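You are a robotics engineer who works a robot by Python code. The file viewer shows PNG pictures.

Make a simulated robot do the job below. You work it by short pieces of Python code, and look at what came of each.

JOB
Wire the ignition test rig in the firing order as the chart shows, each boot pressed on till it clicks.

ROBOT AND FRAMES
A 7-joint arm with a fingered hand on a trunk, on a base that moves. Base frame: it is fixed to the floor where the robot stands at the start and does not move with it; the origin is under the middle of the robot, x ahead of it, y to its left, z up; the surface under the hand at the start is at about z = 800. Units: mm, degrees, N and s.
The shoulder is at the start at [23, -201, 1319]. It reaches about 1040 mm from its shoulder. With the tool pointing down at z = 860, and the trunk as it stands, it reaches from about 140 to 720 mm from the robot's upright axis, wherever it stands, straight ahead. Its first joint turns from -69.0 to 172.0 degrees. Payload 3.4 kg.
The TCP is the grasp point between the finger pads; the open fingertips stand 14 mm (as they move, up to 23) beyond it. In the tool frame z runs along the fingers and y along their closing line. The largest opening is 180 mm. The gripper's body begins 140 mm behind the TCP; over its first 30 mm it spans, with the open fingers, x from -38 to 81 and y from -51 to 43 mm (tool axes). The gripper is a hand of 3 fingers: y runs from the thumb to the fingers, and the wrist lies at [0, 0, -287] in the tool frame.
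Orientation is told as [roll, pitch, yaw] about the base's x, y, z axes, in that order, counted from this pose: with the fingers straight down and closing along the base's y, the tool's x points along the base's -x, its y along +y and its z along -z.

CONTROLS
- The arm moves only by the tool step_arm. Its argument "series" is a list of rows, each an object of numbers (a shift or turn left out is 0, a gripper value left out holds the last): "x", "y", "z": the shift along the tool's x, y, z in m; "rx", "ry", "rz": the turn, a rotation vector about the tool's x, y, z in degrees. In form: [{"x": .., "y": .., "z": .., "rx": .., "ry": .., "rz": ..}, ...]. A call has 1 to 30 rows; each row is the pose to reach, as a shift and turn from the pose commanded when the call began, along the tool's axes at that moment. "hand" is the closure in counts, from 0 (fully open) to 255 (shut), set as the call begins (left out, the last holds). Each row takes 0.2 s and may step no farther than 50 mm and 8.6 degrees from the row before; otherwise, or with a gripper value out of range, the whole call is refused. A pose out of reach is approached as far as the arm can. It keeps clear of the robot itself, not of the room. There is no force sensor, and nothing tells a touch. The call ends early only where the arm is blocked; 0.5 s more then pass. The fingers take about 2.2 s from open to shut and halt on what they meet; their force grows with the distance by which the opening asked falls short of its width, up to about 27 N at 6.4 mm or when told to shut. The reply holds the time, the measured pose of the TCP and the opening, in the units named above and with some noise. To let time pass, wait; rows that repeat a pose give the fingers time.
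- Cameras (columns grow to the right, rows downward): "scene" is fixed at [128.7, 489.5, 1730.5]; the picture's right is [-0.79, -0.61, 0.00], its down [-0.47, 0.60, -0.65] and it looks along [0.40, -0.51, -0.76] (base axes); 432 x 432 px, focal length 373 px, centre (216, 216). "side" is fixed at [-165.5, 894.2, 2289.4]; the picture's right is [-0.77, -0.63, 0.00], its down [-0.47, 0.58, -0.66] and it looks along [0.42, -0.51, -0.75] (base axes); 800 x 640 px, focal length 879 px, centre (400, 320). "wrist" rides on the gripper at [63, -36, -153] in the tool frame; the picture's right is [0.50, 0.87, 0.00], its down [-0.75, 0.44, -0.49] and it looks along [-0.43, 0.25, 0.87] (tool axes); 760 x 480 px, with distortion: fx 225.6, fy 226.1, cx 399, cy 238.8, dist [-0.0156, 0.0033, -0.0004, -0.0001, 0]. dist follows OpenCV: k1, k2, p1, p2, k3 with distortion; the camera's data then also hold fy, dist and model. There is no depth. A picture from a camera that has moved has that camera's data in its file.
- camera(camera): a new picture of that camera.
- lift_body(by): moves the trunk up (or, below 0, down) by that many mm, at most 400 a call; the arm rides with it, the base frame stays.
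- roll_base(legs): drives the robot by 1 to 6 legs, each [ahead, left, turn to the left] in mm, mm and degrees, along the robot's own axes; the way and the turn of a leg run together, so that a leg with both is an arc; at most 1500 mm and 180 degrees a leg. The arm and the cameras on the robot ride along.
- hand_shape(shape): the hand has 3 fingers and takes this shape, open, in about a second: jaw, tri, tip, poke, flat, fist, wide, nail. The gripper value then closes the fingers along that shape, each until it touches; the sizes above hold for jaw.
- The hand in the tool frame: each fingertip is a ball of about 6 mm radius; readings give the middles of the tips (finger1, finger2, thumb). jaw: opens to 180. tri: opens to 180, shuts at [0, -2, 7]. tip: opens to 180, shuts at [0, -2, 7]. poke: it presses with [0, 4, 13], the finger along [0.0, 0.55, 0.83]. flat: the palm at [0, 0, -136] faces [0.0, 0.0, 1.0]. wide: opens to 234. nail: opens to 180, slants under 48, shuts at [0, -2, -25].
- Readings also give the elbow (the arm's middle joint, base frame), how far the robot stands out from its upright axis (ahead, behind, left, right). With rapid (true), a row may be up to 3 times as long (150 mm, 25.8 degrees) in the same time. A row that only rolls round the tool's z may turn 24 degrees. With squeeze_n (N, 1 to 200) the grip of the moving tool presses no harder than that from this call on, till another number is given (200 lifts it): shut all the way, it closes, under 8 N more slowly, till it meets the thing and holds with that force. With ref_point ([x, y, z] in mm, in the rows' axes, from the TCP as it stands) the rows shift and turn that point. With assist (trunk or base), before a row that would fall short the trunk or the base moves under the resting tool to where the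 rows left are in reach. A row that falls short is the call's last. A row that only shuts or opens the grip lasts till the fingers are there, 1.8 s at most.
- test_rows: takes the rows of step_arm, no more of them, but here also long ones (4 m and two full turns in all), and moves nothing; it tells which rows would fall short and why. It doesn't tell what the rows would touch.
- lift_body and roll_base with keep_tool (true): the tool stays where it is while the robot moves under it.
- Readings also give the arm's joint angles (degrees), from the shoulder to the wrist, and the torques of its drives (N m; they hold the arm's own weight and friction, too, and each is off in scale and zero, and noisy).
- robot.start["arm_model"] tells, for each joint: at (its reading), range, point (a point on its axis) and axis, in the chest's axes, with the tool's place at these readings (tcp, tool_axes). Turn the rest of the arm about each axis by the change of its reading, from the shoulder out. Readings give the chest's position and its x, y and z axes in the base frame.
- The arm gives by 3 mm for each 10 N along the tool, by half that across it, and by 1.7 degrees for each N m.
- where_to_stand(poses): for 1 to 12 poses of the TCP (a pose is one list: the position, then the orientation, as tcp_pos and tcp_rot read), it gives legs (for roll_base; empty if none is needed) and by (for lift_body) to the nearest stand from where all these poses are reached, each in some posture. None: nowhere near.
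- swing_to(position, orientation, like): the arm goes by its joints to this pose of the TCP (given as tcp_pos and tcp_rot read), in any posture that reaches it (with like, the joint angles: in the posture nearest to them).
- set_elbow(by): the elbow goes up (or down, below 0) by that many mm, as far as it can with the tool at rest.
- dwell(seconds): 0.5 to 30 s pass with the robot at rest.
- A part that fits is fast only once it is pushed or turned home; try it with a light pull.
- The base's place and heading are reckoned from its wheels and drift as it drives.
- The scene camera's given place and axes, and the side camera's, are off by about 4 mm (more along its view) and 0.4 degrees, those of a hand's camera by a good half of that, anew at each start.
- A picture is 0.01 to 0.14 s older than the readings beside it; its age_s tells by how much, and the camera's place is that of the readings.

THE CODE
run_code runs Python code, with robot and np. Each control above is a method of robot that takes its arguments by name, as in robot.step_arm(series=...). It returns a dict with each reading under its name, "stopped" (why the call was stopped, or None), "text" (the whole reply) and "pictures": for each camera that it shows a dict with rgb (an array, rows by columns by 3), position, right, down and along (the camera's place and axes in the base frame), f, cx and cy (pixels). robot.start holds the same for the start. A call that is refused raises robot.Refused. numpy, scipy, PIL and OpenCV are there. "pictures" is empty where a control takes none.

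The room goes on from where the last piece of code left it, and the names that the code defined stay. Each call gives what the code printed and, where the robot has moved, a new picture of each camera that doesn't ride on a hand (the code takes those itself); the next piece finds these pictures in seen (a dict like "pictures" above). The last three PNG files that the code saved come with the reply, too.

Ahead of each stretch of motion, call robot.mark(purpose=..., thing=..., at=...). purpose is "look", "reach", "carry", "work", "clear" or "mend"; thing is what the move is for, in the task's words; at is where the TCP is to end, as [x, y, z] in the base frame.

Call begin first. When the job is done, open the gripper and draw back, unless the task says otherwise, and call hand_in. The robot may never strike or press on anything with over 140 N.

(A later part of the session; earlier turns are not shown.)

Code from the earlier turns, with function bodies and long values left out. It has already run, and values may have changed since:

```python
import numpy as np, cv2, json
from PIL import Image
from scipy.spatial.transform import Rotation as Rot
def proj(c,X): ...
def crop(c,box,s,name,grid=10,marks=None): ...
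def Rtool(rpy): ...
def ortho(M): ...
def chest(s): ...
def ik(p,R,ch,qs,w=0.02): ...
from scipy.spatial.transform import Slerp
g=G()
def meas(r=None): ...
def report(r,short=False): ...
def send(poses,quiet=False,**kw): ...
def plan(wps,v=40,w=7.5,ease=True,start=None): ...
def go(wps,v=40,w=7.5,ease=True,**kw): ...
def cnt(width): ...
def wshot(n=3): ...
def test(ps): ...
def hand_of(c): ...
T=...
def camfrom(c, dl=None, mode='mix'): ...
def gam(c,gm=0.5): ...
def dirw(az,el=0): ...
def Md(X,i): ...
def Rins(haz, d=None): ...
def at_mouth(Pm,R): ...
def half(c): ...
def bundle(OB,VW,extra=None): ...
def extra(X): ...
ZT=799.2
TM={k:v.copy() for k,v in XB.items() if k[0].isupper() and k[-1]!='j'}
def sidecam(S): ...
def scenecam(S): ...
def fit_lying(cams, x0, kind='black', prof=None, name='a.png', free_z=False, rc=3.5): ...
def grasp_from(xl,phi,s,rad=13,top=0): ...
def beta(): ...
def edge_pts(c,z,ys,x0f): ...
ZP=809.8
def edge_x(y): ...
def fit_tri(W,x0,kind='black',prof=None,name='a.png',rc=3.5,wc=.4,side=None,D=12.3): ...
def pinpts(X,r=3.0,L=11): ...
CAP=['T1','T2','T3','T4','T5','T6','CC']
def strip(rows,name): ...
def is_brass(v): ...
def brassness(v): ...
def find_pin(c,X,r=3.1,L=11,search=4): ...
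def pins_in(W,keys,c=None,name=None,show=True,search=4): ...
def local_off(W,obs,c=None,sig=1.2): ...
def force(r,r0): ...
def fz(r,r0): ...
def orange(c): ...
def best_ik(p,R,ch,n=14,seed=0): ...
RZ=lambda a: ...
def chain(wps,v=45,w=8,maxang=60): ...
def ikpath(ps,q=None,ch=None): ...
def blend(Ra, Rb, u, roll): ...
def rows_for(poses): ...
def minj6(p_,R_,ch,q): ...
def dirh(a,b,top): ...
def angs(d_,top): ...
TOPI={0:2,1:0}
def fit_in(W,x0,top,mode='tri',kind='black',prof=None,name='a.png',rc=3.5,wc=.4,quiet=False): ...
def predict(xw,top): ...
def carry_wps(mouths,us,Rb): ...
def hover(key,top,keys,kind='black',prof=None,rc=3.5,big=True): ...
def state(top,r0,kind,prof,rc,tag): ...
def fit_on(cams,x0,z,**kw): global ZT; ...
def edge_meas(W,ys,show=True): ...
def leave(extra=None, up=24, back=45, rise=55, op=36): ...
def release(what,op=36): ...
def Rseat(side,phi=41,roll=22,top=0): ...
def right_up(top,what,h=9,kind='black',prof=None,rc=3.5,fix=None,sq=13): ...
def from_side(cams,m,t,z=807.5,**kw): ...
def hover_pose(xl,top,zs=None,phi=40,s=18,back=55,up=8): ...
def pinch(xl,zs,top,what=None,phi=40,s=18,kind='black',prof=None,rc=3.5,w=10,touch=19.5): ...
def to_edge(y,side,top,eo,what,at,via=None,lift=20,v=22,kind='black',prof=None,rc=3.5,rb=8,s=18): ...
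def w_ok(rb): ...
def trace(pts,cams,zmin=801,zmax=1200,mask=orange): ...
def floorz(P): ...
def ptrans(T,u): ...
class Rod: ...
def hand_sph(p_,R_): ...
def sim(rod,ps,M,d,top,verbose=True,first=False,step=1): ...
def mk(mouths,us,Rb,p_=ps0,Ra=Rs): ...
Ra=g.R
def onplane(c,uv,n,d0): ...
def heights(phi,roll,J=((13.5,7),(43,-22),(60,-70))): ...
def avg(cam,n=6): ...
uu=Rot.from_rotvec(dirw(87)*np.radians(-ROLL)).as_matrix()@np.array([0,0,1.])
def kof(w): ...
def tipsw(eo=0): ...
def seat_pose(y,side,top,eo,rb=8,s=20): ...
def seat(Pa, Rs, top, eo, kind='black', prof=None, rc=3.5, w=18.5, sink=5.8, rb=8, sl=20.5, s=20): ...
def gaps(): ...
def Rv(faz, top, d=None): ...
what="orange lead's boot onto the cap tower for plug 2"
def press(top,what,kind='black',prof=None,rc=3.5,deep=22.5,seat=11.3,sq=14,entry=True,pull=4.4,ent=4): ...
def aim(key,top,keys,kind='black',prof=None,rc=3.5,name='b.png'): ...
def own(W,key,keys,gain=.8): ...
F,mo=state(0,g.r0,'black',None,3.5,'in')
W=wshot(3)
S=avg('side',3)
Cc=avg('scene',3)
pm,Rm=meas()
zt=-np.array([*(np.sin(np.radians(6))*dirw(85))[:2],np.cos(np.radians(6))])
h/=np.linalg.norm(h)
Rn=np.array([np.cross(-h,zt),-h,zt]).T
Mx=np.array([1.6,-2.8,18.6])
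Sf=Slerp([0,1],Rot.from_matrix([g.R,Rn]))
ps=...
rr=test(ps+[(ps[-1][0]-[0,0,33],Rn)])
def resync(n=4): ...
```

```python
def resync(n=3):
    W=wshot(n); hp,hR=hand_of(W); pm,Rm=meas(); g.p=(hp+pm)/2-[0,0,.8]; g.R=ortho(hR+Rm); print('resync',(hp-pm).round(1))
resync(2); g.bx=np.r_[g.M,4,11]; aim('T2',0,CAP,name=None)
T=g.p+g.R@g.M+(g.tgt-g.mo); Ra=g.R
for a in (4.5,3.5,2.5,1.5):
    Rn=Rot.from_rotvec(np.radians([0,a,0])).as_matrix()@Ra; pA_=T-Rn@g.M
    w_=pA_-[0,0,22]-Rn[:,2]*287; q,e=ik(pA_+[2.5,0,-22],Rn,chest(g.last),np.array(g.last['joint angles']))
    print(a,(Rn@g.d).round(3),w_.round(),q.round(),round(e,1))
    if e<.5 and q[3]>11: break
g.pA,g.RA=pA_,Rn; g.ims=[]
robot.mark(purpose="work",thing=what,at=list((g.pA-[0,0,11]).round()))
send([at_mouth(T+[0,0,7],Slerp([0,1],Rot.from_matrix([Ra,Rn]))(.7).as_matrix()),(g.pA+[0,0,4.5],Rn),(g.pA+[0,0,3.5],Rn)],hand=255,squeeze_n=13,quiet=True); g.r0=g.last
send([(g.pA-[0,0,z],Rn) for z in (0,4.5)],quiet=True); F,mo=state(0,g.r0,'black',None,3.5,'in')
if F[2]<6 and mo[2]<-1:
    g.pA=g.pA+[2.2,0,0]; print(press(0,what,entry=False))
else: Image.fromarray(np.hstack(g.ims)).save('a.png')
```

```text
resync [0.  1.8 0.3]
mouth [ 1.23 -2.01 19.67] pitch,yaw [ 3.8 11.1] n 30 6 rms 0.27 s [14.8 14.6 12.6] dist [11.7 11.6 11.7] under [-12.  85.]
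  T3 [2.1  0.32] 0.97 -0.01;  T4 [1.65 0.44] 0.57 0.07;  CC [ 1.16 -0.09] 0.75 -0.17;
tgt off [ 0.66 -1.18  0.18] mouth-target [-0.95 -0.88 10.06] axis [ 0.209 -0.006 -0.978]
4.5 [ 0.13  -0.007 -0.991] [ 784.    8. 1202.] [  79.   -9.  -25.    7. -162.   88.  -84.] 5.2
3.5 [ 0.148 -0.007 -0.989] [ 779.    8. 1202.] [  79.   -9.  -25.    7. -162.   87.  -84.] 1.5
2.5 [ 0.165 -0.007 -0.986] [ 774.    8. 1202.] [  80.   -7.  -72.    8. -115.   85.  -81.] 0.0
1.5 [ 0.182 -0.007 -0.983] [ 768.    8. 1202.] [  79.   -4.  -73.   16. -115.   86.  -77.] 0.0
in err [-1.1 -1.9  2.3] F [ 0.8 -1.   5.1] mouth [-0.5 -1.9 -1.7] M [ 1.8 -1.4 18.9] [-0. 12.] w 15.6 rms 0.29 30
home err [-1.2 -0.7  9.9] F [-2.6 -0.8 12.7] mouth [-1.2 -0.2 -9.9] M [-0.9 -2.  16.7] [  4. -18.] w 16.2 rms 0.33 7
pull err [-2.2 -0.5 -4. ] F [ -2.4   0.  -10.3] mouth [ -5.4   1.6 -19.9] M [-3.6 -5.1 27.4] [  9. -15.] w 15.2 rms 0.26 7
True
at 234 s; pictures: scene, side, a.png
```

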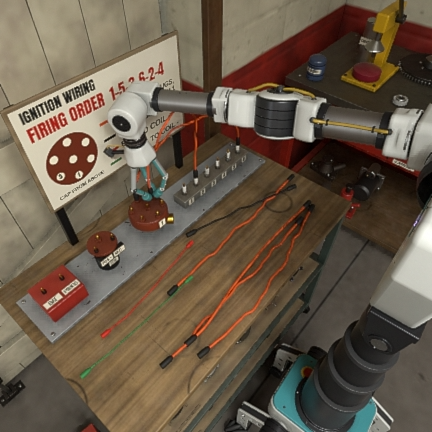

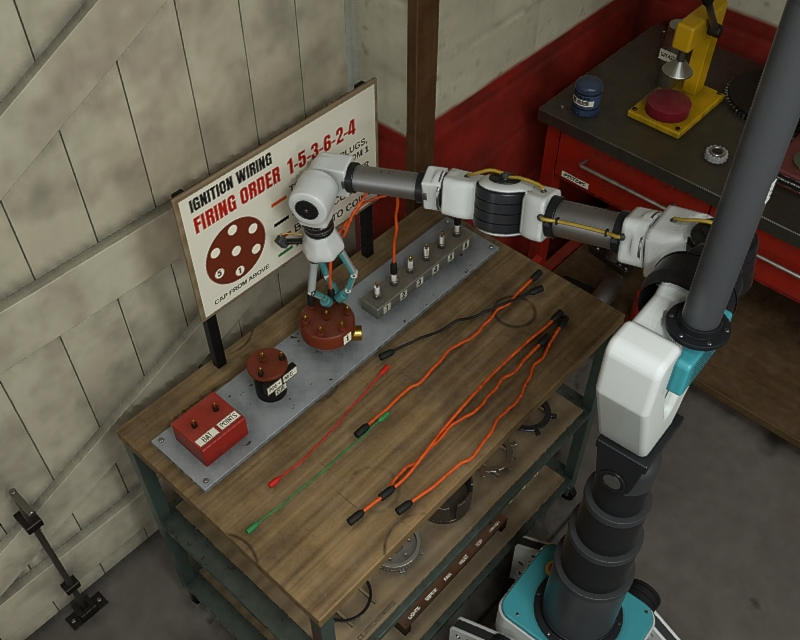

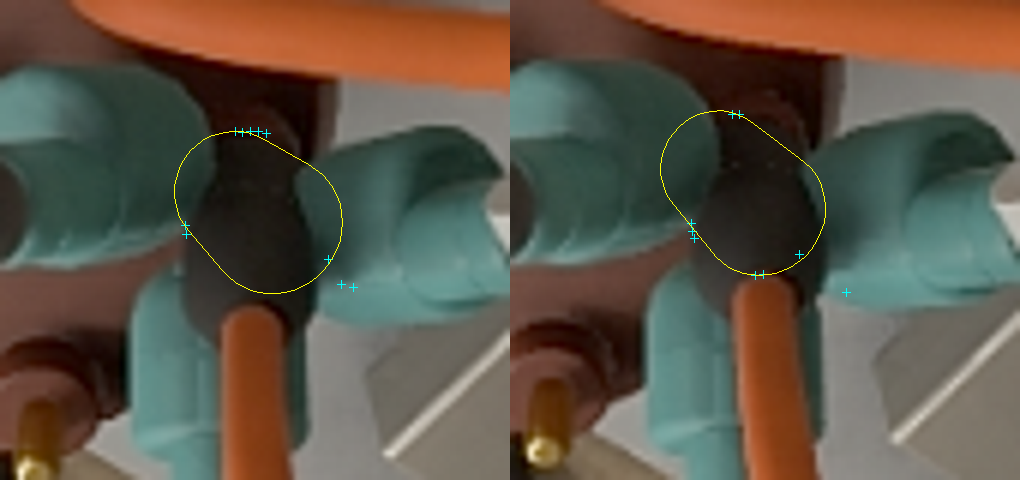

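```python
g.done+=['T2']
S=avg('side',3); Cc=avg('scene',3); cs,cc=sidecam(S),scenecam(Cc)
xk=from_side([cs,cc],(380,357),(394,351),name='b.png')
R_=g.RA; p_=g.pA-[1,0,11]
robot.mark(purpose="clear",thing="orange lead's boot on the cap tower for plug 2",at=[700,30,1000])
send([(p_,R_),(p_,R_)],hand=cnt(34),squeeze_n=8,quiet=True)
ph,Rg,pg=hover_pose(xk,0,s=19); tw=np.degrees(Rot.from_matrix(R_.T@Rg).as_rotvec()[2])
go([(p_+[-2,2,26],R_),(p_+[-20,28,52],blend(R_,Rg,.03,tw)),(np.array([690,25,995.]),blend(R_,Rg,.15,tw))],30,8)
W=wshot(3); g.Wv=W; Image.fromarray(W['rgb']).resize((1520,960),Image.BICUBIC).save('w.png')
```

```text
mouth [638.9 -24.3 807.1] az,el [72.4  0. ] tail [628.2 -58.  807.1] [32, 22]
t 237.3 pos [690.3  24.2 997.1] err [ 0.3 -0.8  2.1] rot [-0.3  0.3  0.1] w 34.1 stop None
  q [78.3, 12.9, -71.4, 60.5, -108.4, 94.5, -48.8] tau [31.04, -2.19, 8.52, 3.4, 1.07, -0.24, 0.07] elbow [446.8, -256.9, 1248.8] tips [[20.4, 12.0, 7.3], [-19.7, 11.1, 7.1], [-0.2, -23.3, 7.1]] chest [56.3, -4.1, 1321.5]
at 237 s; pictures: scene, side, b.png, w.png
```

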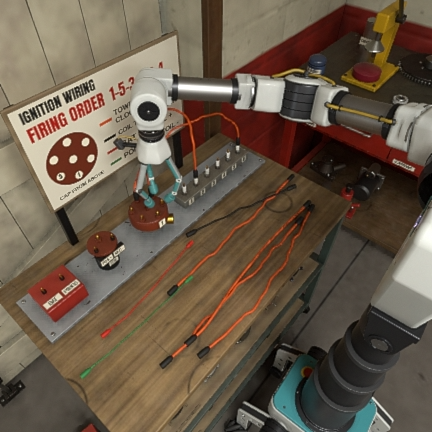

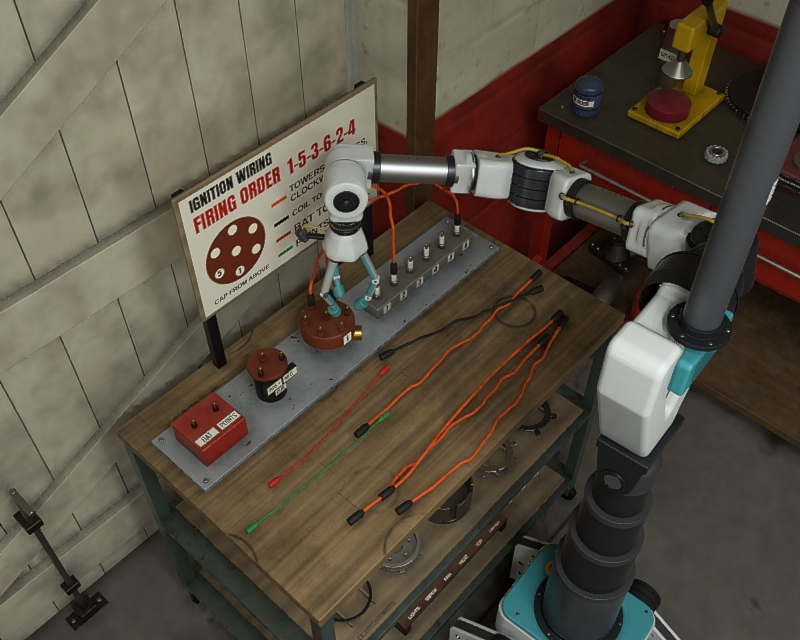

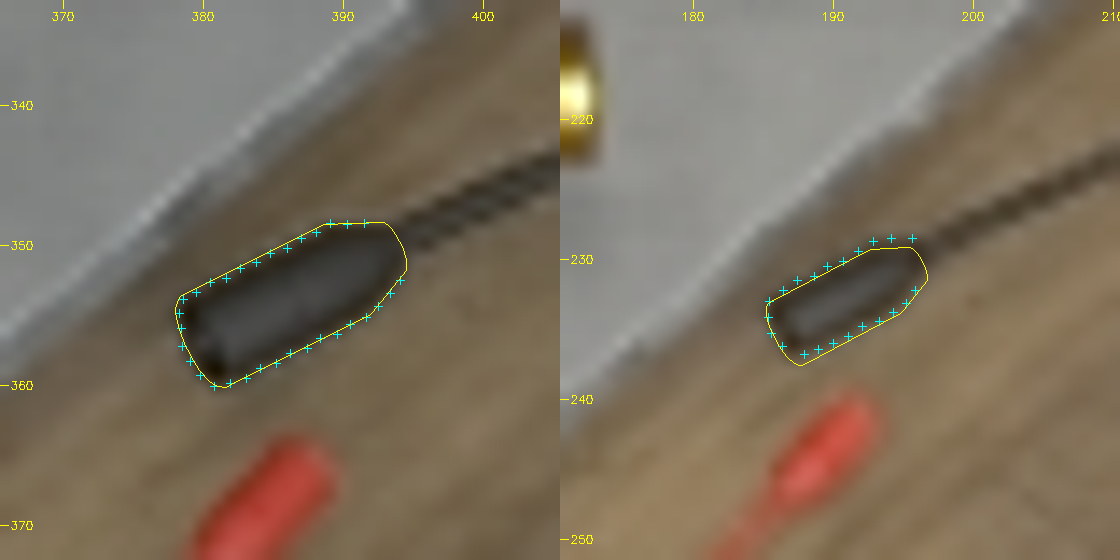

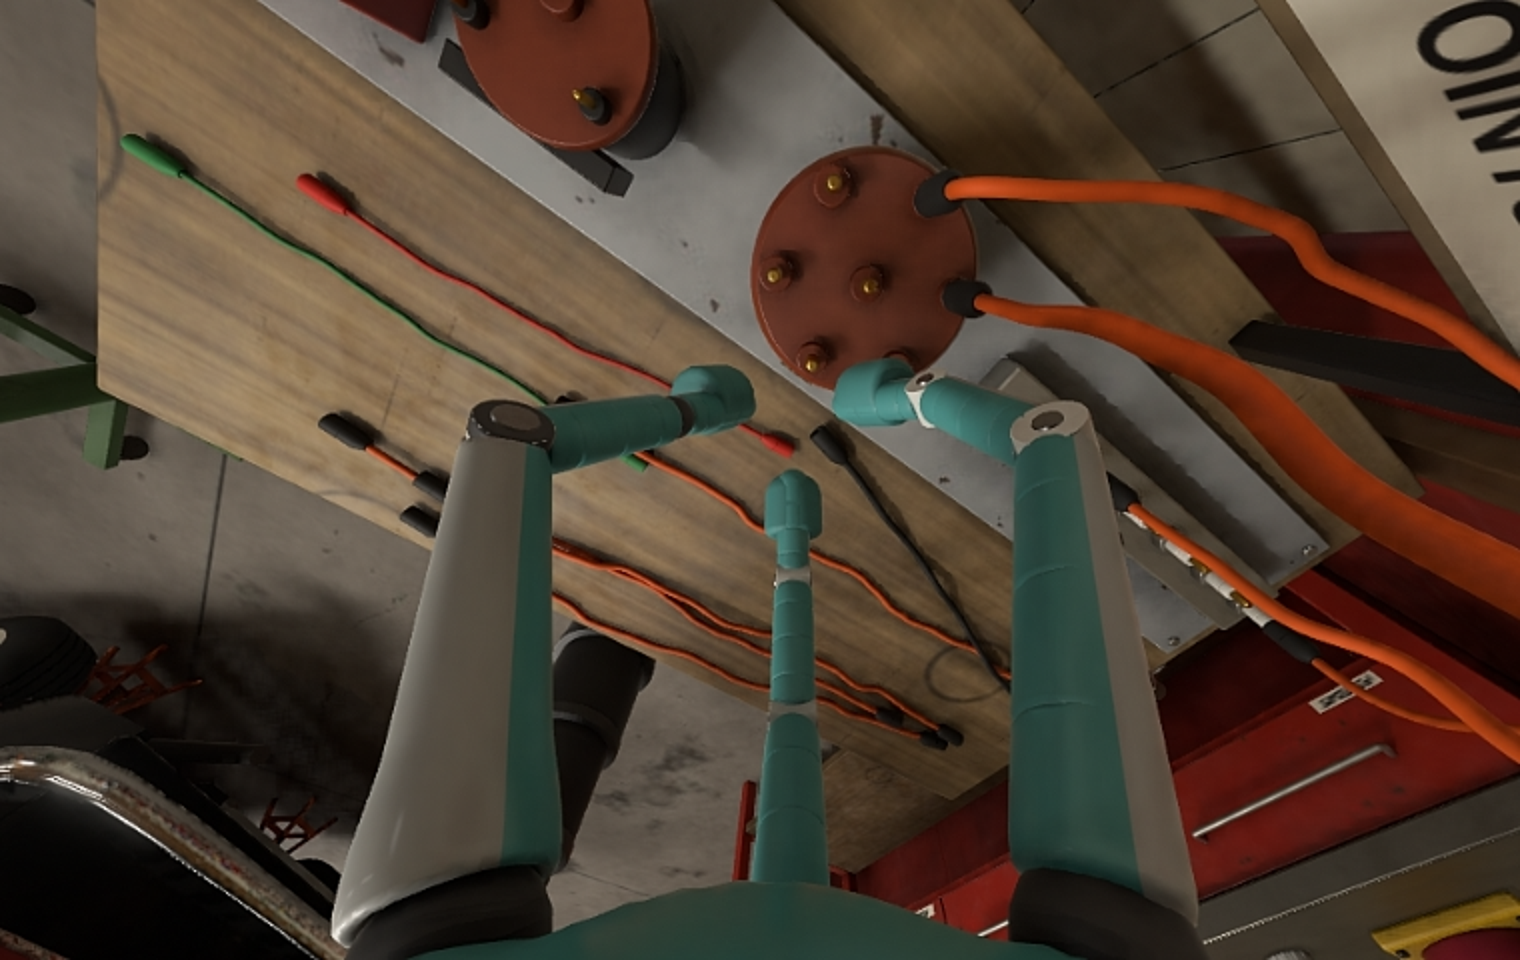

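```python
ph,Rg,pg=hover_pose(xk,0,phi=43,s=19.5); Ra=g.R; tw=np.degrees(Rot.from_matrix(Ra.T@Rg).as_rotvec()[2])
wps=[((635,-15,975),blend(Ra,Rg,.35,tw)),(ph+[0,5,45],blend(Ra,Rg,.88,tw)),(ph,Rg)]
ps=plan(wps,36,8); print(len(ps),ph); rr=test(ps+[(pg,Rg)])
if 'every row' in rr['text']:
    robot.mark(purpose="reach",thing="a boot of the black coil lead",at=list(pg.round()))
    r=send(ps,hand=cnt(24)); W=wshot(3); g.Wv2=W; Image.fromarray(W['rgb']).resize((1140,720),Image.BICUBIC).save('w.png')
    xk2=fit_lying([camfrom(W),cs],xk,name='b.png'); eo=edge_meas(W,np.arange(-160,120,6))
    if np.linalg.norm((xk2-xk)[:2])<6: xk2[3]-=2; im=pinch(xk2,ZT,0,phi=43,s=19.5,touch=19)
```

```text
9 [620.62649507 -81.89978282 864.2099098 ]
every row is in reach
fingertips at the last pose, as now bent (base frame): [[651.0, -54.0, 807.0], [612.0, -41.0, 808.0], [638.0, -25.0, 832.0]]
t 239.5 pos [618.5 -81.5 865.9] err [-2.1  0.4  1.7] rot [-0.2  0.5  0.2] w 24.6 stop None
  q [35.8, 46.6, -52.0, 83.8, -82.7, 51.2, -62.6] tau [18.76, 10.66, 8.93, 5.22, 1.41, -0.4, 0.03] elbow [252.3, -462.2, 1101.5] tips [[15.8, 9.0, 6.9], [-16.0, 9.0, 6.9], [0.0, -18.2, 7.2]] chest [55.5, -6.2, 1319.9]
mouth [640.7 -24.6 806.1] az,el [72.9  1.2] tail [630.3 -58.3 805.3] [34, 32]
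edge 33 [0.2 0.5 0.5]
down err [-1.1 -2.1  1.7] then [-2.8 -2.3  3.1] F [-0.3 -0.5 -0. ] w 15.9 tips z [12.6, 10.0, 24.2]
mouth [-0.77 -8.49 22.62] pitch,yaw [44.4 -3.1] n 31 5 rms 0.15 s [21.8 20.4 10.7] dist [12.7 12.6 14.1] under [-9. -4.]
at 243 s; pictures: scene, side, w.png, b.png, a.png
```

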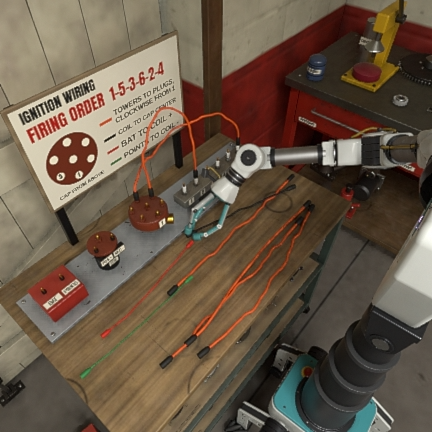

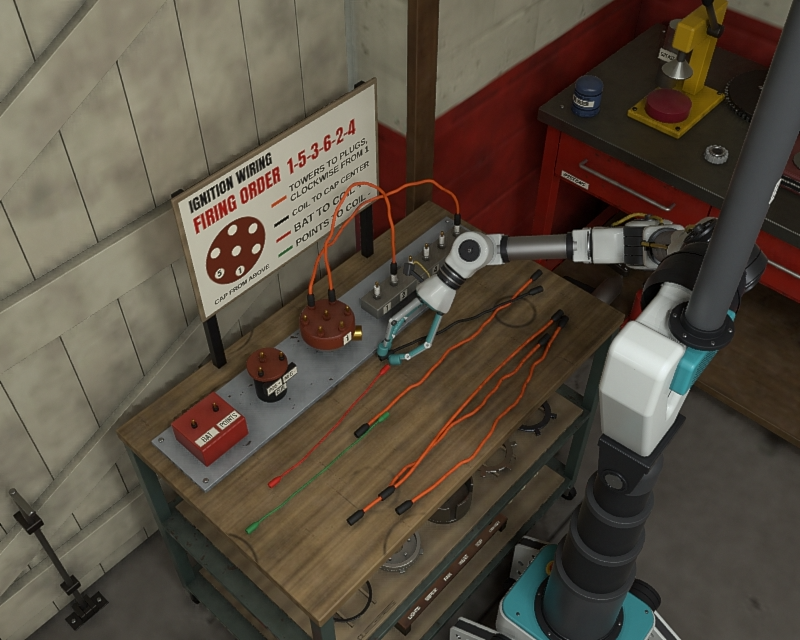

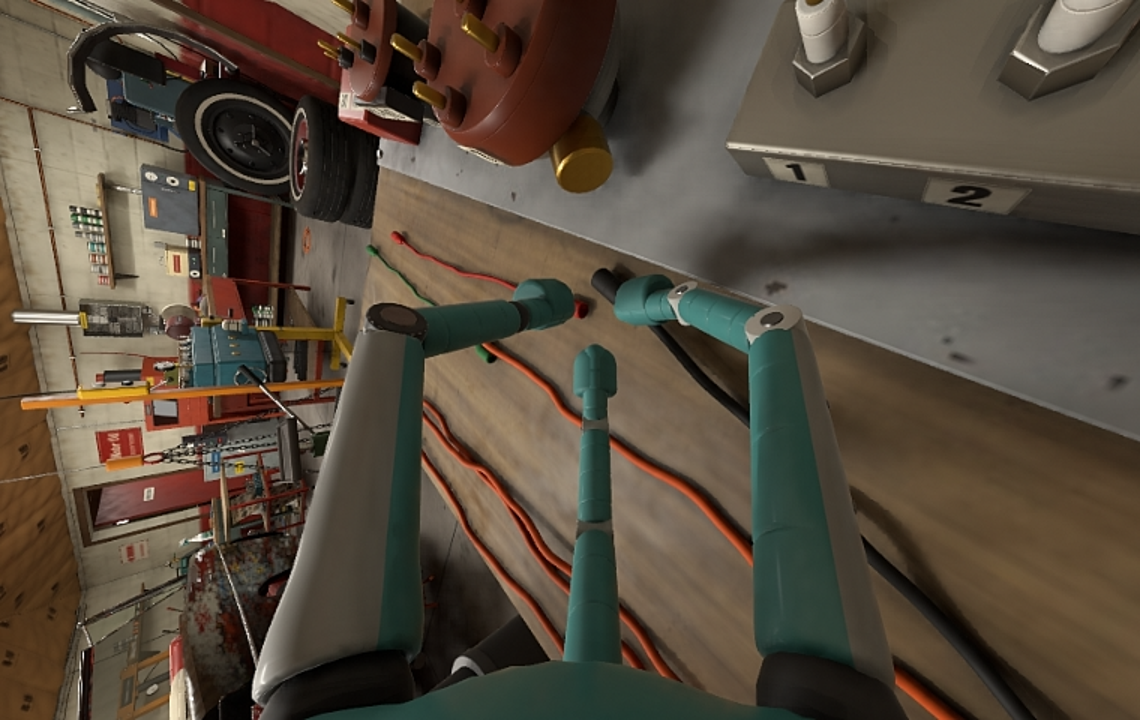

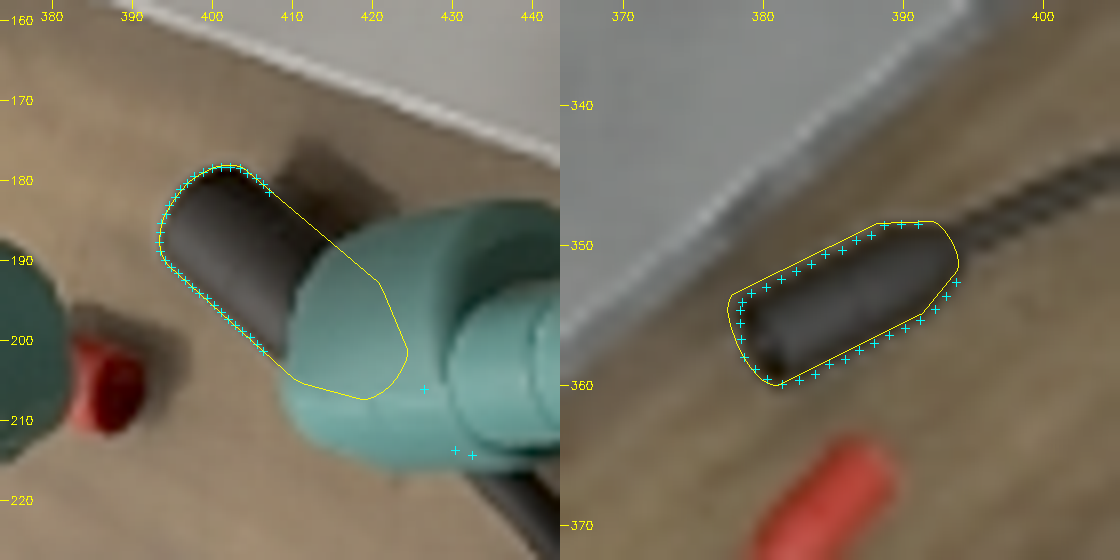

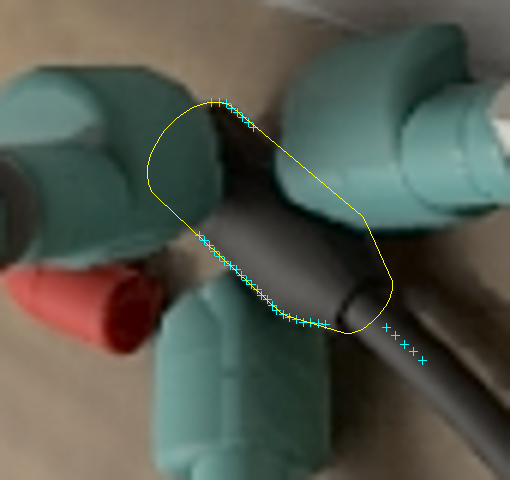

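```python
g.p=g.p+[-1.3,-.9,.9]
def to_edge(y,side,top,eo,what,at,via=None,lift=20,v=22,kind='black',prof=None,rc=3.5,rb=8,s=20,wmin=10.3):
    robot.mark(purpose="carry",thing=what,at=at)
    pr,Rs=seat_pose(y,side,top,eo,rb,s); Sf=Slerp([0,1],Rot.from_matrix([g.R,Rs])); p1=g.p+[0,0,lift*.6]; zc=pr[2]+10
    mids=via if via is not None else [g.p[:2]+(pr[:2]-g.p[:2])*a for a in (.3,.85)]
    us=np.linspace(.25,.92,len(mids)) if len(mids)>1 else [.6]
    wps=[(p1,g.R)]+[(np.r_[m_,zc],Sf(u_).as_matrix()) for m_,u_ in zip(mids,us)]+[(pr+[0,0,5],Rs)]
    ps=[(g.p+[0,0,1.5],g.R),(g.p+[0,0,4],g.R)]; ps+=plan(wps,v,6,start=ps[-1])
    rr=robot.test_rows(series=rows_for(ps[::2]+[(pr-uu*12,Rs)]))
    if 'every row' not in rr['text']: print(rr['text']); return None
    send(ps,quiet=True); W=wshot(2); g.We=W; im=fit_in(W,g.bx,top,'pinch',kind,prof,'b.png',rc); pm,Rm=meas(); e2=edge_meas(W,np.arange(y-120,y+120,5),False); e2=eo if e2 is None else e2
    g.eo=e2; g.Pa=np.array([edge_x(y)+e2,y,ZP+rb+.5])-(pm-g.p)*[.5,.5,0]; g.Rs=Rs; dv=Rm@g.d
    print('edge',e2,'err',(pm-g.p).round(1),'dir',dv.round(2),'w',g.last['gripper_width'])
    return g.ne>12 and g.rms<.3 and g.last['gripper_width']>wmin and abs(dv@dirw(87))>.96
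def seat(top,kind='black',prof=None,rc=3.5,w=18.5,sink=5.8,rb=8,sl=20.5,s=20,dx=.7):
    Pa,Rs,eo=g.Pa+[dx,0,0],g.Rs,g.eo
    m=dirw(87)*np.sign(Rs[1,2]); mid=RZ(120*top)@np.array([0,kof(w)/2,7.]); pf=Pa+m*(s-sl)-uu*sink-Rs@mid-[0,0,4.]
    p1=Pa-Rs@(g.M-g.d*s)+[0,0,s*max(0,-(Rs@g.d)[2])*.5]; lo=[i for i in range(3) if i!=TOPI[top]]; zt=rb-sink*uu[2]
    send([(p1,Rs)],quiet=True); r0=g.last
    send([(p1+(pf-p1)*u,Rs) for u in (.25,.5,.75,.92,1)],hand=cnt(w),quiet=True)
    for k in range(2):
        tw_=tipsw(eo); F=fz(g.last,r0); dz=tw_[lo,1].mean()-zt; print('seat F',F.round(1),'err',(meas()[0]-g.p).round(1),'w',g.last['gripper_width'],'tips',tw_.tolist())
        if dz<2 or F[2]>8 or k==1: break
        pf=pf-[0,0,min(dz,3)]; send([(pf,Rs)],quiet=True)
    W=wshot(2); im=fit_in(W,predict(np.r_[Pa+m*s,np.degrees(np.arctan2(m[1],m[0])),0],top),top,'pinch',kind,prof,None,rc); g.Ws=W
    send([(pf+[0,0,z],Rs) for z in (0,.5,1,2)],hand=255,squeeze_n=8,quiet=True); print('shut w',g.last['gripper_width'],tipsw(eo).tolist())
    send([(pf+uu*z,Rs) for z in (5,10,18,26)],quiet=True)
    W=wshot(2); im2=fit_in(W,g.bx+[0,0,1,-11,0],top,'tri',kind,prof,None,rc); gp=gaps(); print('w',g.last['gripper_width'],g.last['fingertips'],'gaps',gp); Image.fromarray(np.hstack([im,im2])).save('a.png'); return gp.max()<146
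if to_edge(-55,1,0,0,"the black lead's boot, by way of the plate's edge to the cap's centre",[748,21,928],lift=24,v=14): print(seat(0))
```

```text
mouth [ 0.72 -8.37 23.65] pitch,yaw [46.9  3.6] n 34 3 rms 0.18 s [21.7 21.5 10.8] dist [12.7 12.6 15.4] under [-16.  -8.]
edge -0.75 err [-0.4  0.   0.4] dir [0.09 0.99 0.06] w 15.9
seat F [-1.1 -2.4  6.4] err [ 0.1 -1.5  4.6] w 18.0 tips [[15.3, 10.4], [-9.3, -0.4], [-2.7, 19.3]]
seat F [-2.1 -2.8 11.3] err [ 0.3 -1.2  6.6] w 19.5 tips [[15.7, 9.9], [-9.0, -0.8], [-2.6, 18.9]]
mouth [  8.13 -11.08  18.59] pitch,yaw [39.9 21.7] n 45 2 rms 0.16 s [16.1 27.1  8.1] dist [13.6 13.5 12.2] under [-1. 52.]
shut w 18.1 [[14.2, 9.5], [-4.5, 0.3], [-1.7, 17.7]]
mouth [ 6.21 -9.01 20.01] pitch,yaw [30.7 13.8] n 51 6 rms 0.18 s [16.6 21.4 10.3] dist [11.5 11.3 11.5] under [ 8. 49.]
w 16.6 [[11.9, 5.3, 7.0], [-8.7, 4.7, 6.8], [0.4, -13.7, 6.5]] gaps [124.  99. 137.]
True
at 251 s; pictures: scene, side, b.png, a.png
```

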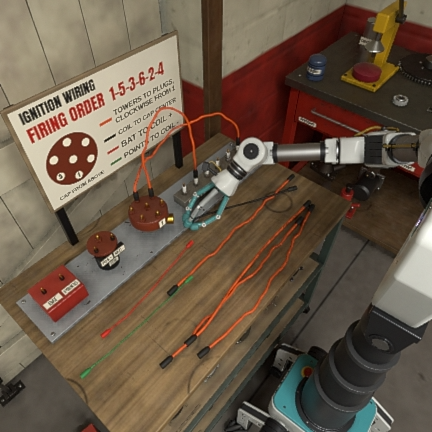

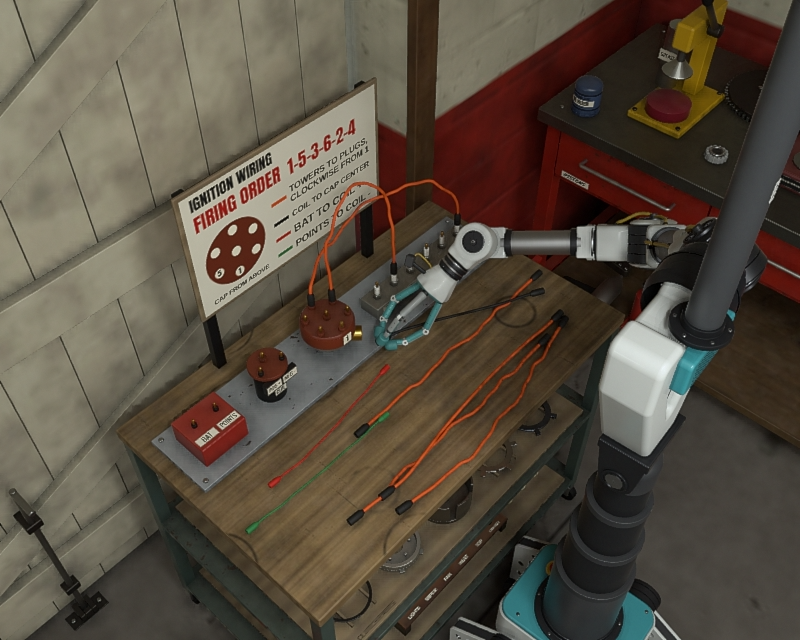

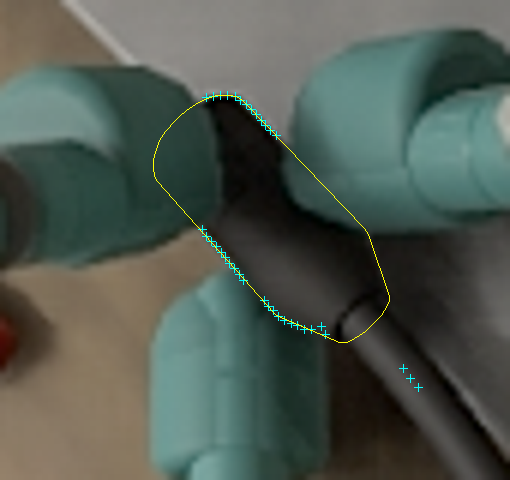

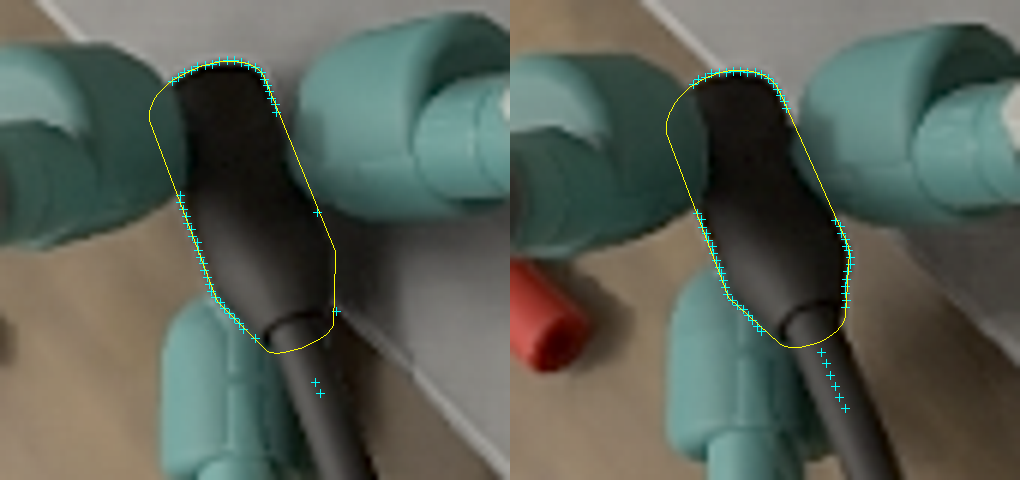

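```python
def hover(key,top,keys,kind='black',prof=None,rc=3.5):
    W=wshot(3); im=fit_in(W,g.bx,top,'tri',kind,prof,None,rc); own(W,key,keys,.7); c=camfrom(W); obs,ims=pins_in(W,[k for k in keys if k not in g.done],c); off=local_off(W,obs,c,sig=2) if obs else g.off; g.off=off
    g.tgt=TM[key]+off; g.mo=(W['tp']+W['cp'])/2+W['tR']@g.M; g.W=W
    print('off',off.round(2),'mouth-target',(g.mo-g.tgt).round(2),'axis',(W['tR']@g.d).round(3),'gaps',gaps(),'w',g.last['gripper_width'])
    a_=crop(gam(W,.85),(250,90,550,330),2,None,grid=0,marks=proj(c,[TM[k]+off for k in keys])); Image.fromarray(np.hstack([a_,im])).save('h.png')
    return g.ne>14 and g.rms<.33 and g.last['gripper_width']>4
def right_up(key,top,keys,what,h=8,kind='black',prof=None,rc=3.5,sq=12,gain=1.):
    v=g.R@g.d; ax=np.cross(v,[0,0,-1.]); an=np.arcsin(np.linalg.norm(ax))*gain; Rn=Rot.from_rotvec(ax/np.linalg.norm(ax)*an).as_matrix()@g.R
    robot.mark(purpose="work",thing=what,at=list((at_mouth(g.tgt-[0,0,11],Rn)[0]).round()))
    mo=g.p+g.R@g.M; Sf=Slerp([0,1],Rot.from_matrix([g.R,Rn])); n=max(3,int(np.degrees(an)/5)+2); T=mo+(g.tgt-g.mo)+[0,0,h]
    ps=[at_mouth(mo+(T-mo)*np.array([min(1,u*1.4),min(1,u*1.4),u]),Sf(min(1,u*1.2)).as_matrix()) for u in np.arange(1,n+1)/n]
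    q,e=ik(ps[-1][0]-[0,0,33],Rn,chest(g.last),np.array(g.last['joint angles']))
    if e>.5 or q[3]<14 or abs(q[6])>168: print('reach?',q.round(),e); return 99
    send(ps,hand=255,squeeze_n=sq,quiet=True); aim(key,top,keys,kind,prof,rc)
    return np.degrees(np.arccos(-(g.W2['tR']@g.d)[2]))
g.off=np.array([.8,-.8,.3])
Rb=Rv(150,0,dirh(22,9,0)); T_=TM['CC']+[1,-1,0]
wps=carry_wps([(652,-38,885),(650,-5,945),(700,38,962),T_+[-6,3,35],T_+[0,0,27]],[.15,.55,.92,1,1],Rb)
ps=plan(wps,32,6.5); print(len(ps)); rr=test(ps+[(ps[-1][0]-[0,0,50],Rb)])
if 'every row' in rr['text']:
    r=send(ps); print(hover('CC',0,CAP))
```

```text
17
every row is in reach
fingertips at the last pose, as now bent (base frame): [[761.0, 23.0, 912.0], [749.0, 6.0, 915.0], [738.0, 22.0, 908.0]]
t 254.5 pos [750.1  17.4 967.5] err [ 1.9 -0.1 -0.9] rot [-0.2  0.2  0.1] w 16.7 stop None
  q [83.1, -1.2, -84.7, 44.9, -122.5, 93.2, -102.5] tau [30.65, -1.64, 7.3, 2.8, 0.56, -0.16, 0.12] elbow [452.7, -159.5, 1272.7] tips [[10.6, 5.7, 5.9], [-10.3, 5.1, 6.7], [0.1, -12.5, 6.5]] chest [56.7, -2.8, 1320.2]
mouth [ 7.3  -8.42 20.65] pitch,yaw [30.6 20.2] n 44 6 rms 0.2 s [17.5 23.8 12. ] dist [11.  11.  11.2] under [-5. 55.]
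own shift [-0.5   0.12  0.  ]
  T1 [2.11 1.28] 0.85 0.23;  T3 [2.41 1.86] 0.97 -0.14;  T5 [2.8  2.54] 0.97 -0.02;  CC [1.91 1.5 ] 0.84 -0.15;
off [ 1.59 -1.29  0.75] mouth-target [ 1.8   0.52 25.25] axis [-0.013  0.238 -0.971] gaps [131.  97. 132.] w 16.7
True
at 255 s; pictures: scene, side, h.png
```

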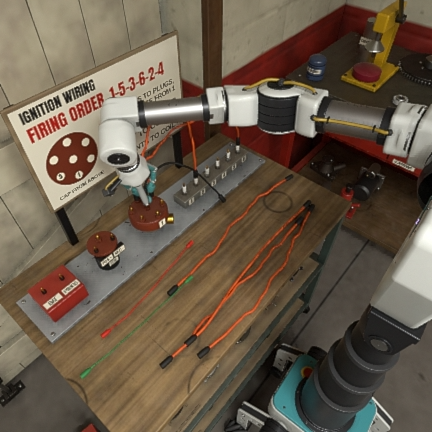

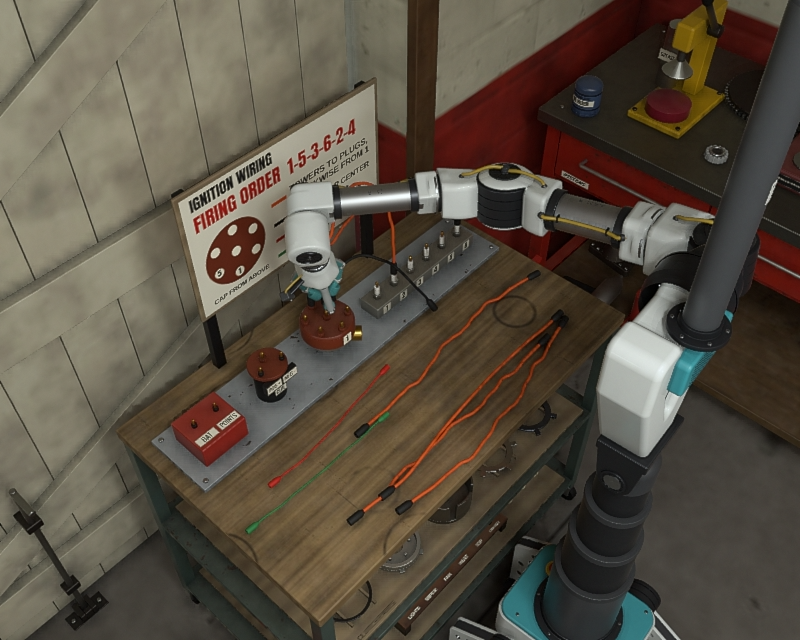

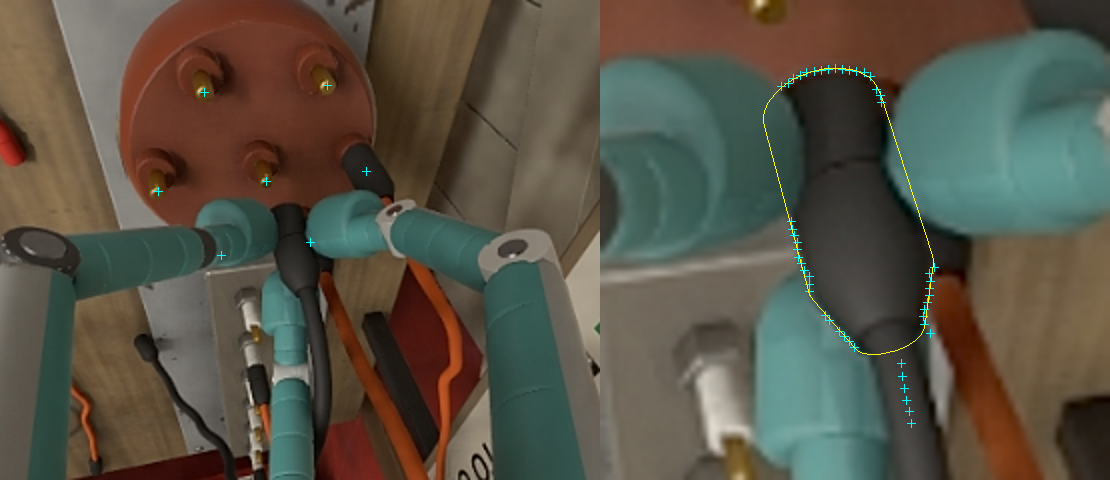

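```python
what="black lead's boot onto the cap's centre tower"
t=right_up('CC',0,CAP,what); print(t)
if t<7.5 and np.linalg.norm((g.mo-g.tgt)[:2])<4: print(press(0,what))
```

```text
mouth [ 8.22 -6.77 20.66] pitch,yaw [26.5 19.4] n 27 4 rms 0.15 s [16.8 21.  13.7] dist [11.6 11.6 11.6] under [ 3. 33.]
  T1 [0.8  1.92] 0.71 0.26;  T3 [0.96 3.09] 1.0 -0.14;  T5 [1.35 3.2 ] 1.0 0.01;  CC [ 0.   -1.27] 0.62 0.07;
tgt off [ 0.43 -1.7   0.78] mouth-target [2.29 0.3  8.8 ] axis [ 0.043 -0.057 -0.997]
4.085925382149189
in err [-1.   0.7  3.1] F [-0.7  0.5  3.5] mouth [ 3.5 -0.6  4.3] M [ 7.7 -0.1 18.1] [15. 26.] w 12.0 rms 0.26 34
NOT IN
False
at 260 s; pictures: scene, side, b.png, a.png
```

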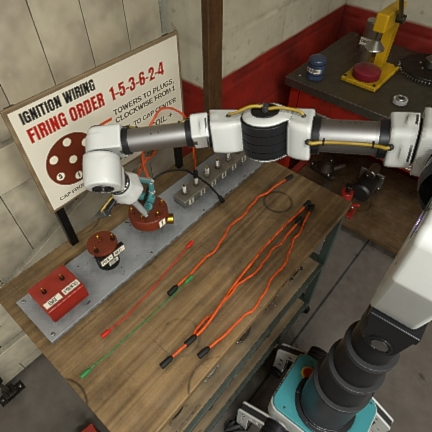

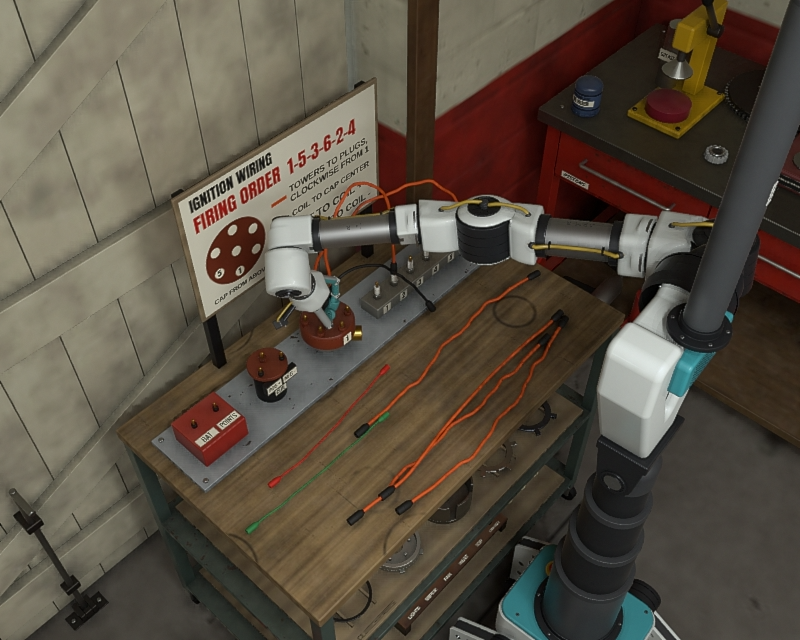

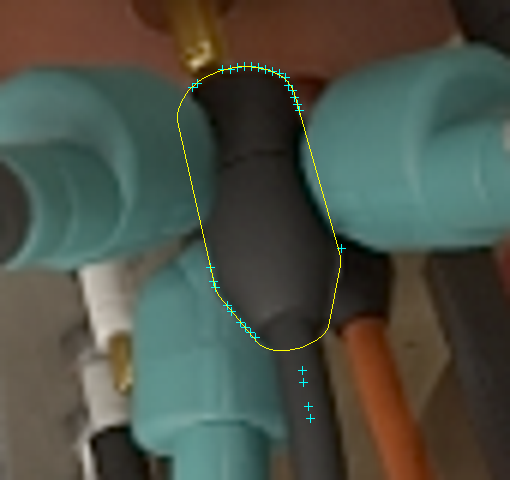

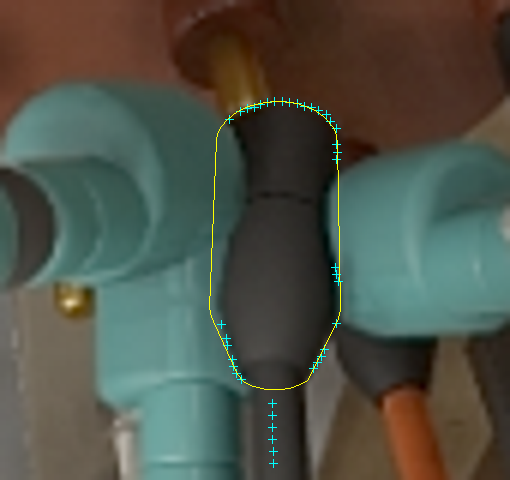

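```python
report(g.last); print(gaps(),g.s)
pm,Rm=meas(); print((Rm@g.d).round(3), Rm[:,2].round(2))
def fingers(p_,R_,k=13):
    return {n:[(p_+R_@(dirw(a)*rr_+[0,0,z])).round() for rr_,z in ((k+9,5),(k+28,-22),(57,-70))] for n,a in (('f1',30),('f2',150),('th',270))}
for k,v in fingers(pm,Rm).items(): print(k,v)
W=wshot(1); crop(gam(W,.7),(280,90,560,330),4,'w.png',grid=20)
```

```text
t 260.2 pos [744.   21.9 941.7] err [-1.   0.7  3.1] rot [ 0.1  0.1 -0.1] w 12.0 stop None
  q [81.5, -13.8, -89.5, 25.9, -127.1, 94.0, -109.3] tau [27.99, -3.06, 5.09, 1.77, 0.46, -0.31, 0.05] elbow [432.9, -77.0, 1263.1] tips [[2.6, 13.8, 6.8], [-5.8, -5.9, 4.5], [-0.2, -7.4, 4.5]] chest [54.5, -1.2, 1320.0]
[151.  26. 183.] [15.24867032 16.40515497 13.62111485]
[ 0.217 -0.006 -0.976] [ 0.2  -0.5  -0.84]
f1 [array([764.,  30., 936.]), array([775.,  53., 957.]), array([780.,  84., 996.])]
f2 [array([744.,   0., 948.]), array([738.,  -3., 981.]), array([ 727.,    7., 1029.])]
th [array([727.,  28., 928.]), array([706.,  49., 943.]), array([683.,  79., 977.])]
at 260 s; pictures: w.png
```

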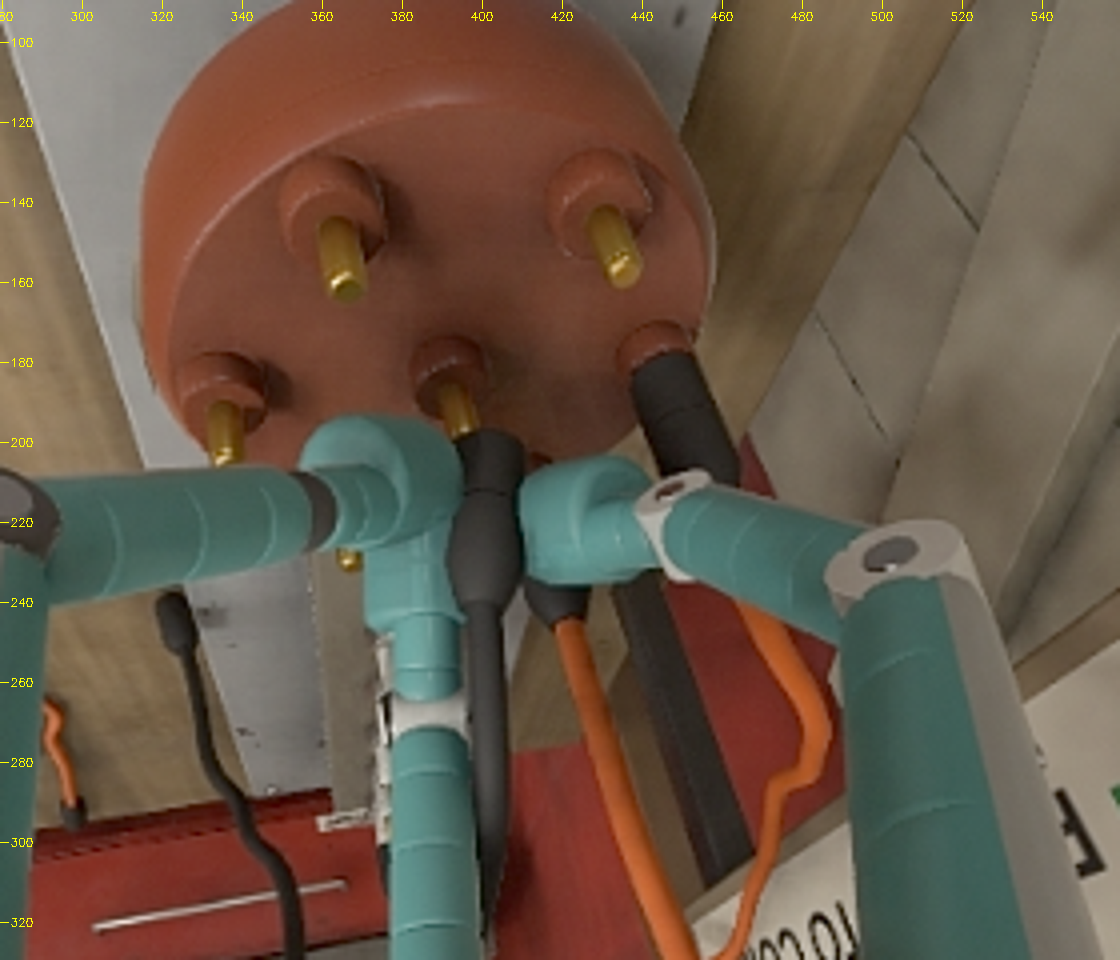

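```python
robot.mark(purpose="mend",thing=what,at=list((g.p+[-3,1,5]).round()))
p_=g.p.copy(); send([(p_+[0,0,4],g.R),(p_+[-2.8,.5,5],g.R)],hand=255,squeeze_n=9,quiet=True)
aim('CC',0,CAP); print(gaps(),g.last['fingertips'])
```

```text
mouth [ 9.71 -2.73 21.33] pitch,yaw [19.7 27.4] n 47 4 rms 0.27 s [19.9 18.8 15.3] dist [11.3 11.2 12.6] under [ 21. -11.]
  T1 [ 1.57 -0.18] 0.56 0.18;  T3 [2.16 0.87] 1.0 -0.14;  T5 [2.1  0.66] 0.96 0.2;
tgt off [ 1.24 -0.11  0.61] mouth-target [ 0.13 -1.11  1.71] axis [ 0.166  0.059 -0.984]
[170.  10. 180.] [[3.4, 13.9, 6.9], [-3.4, -7.3, 4.4], [-0.5, -10.1, 6.0]]
at 262 s; pictures: scene, side, b.png
```

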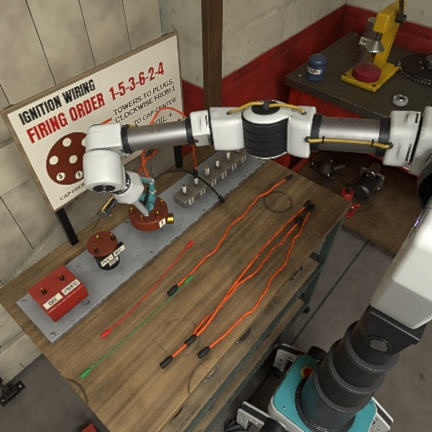

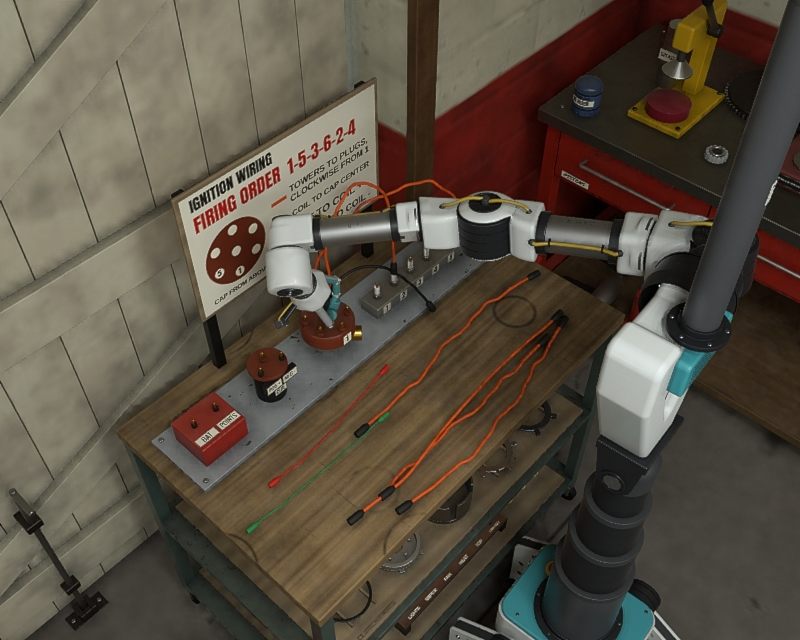

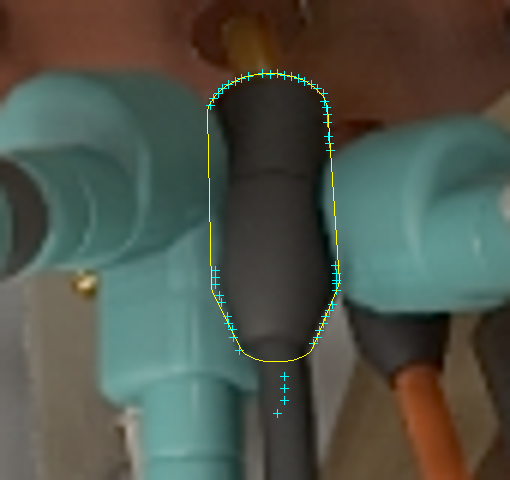

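```python
g.pA=g.p+(g.tgt-g.mo)*[1,.6,1]; g.RA=g.R; g.r0=g.last; g.ims=[]
robot.mark(purpose="work",thing=what,at=list((g.pA-[0,0,11]).round()))
send([(g.pA-[0,0,z],g.RA) for z in (0,3,6)],quiet=True); F,mo=state(0,g.r0,'black',None,3.5,'in'); print(g.last['fingertips'])
if F[2]<7 and mo[2]<-.8:
    g.pA=g.pA+[1.5,.5,0]; send([(g.pA-[0,0,8],g.RA)],hand=255,squeeze_n=13,quiet=True); print(press(0,what,entry=False,deep=25)); print(g.last['fingertips'])
else: Image.fromarray(np.hstack(g.ims)).save('a.png')
```

```text
in err [-1.1  0.9  2. ] F [ 0.2 -1.3  5.5] mouth [-0.5 -0.1 -2.5] M [ 9.2 -2.  20.3] [19. 28.] w 6.8 rms 0.26 44
[[3.1, 13.7, 6.8], [-3.4, -7.3, 4.4], [0.6, -8.6, 6.0]]
home err [-0.1  2.8  8. ] F [-2.7  3.7 18.2] mouth [  4.  -13.9  -9.7] M [-4.2  8.2 23.9] [-10.  -1.] w 6.2 rms 0.31 19
pull err [ 0.   1.3 -2.2] F [-1.9  2.2 -4.3] mouth [ 1.6 -7.2 -5. ] M [ 0.2  4.  17.7] [-1. 10.] w 5.3 rms 0.37 19
False
[[-7.8, 15.1, 3.7], [-3.8, -9.2, 3.9], [-0.6, -7.0, 4.9]]
at 267 s; pictures: scene, side, a.png
```

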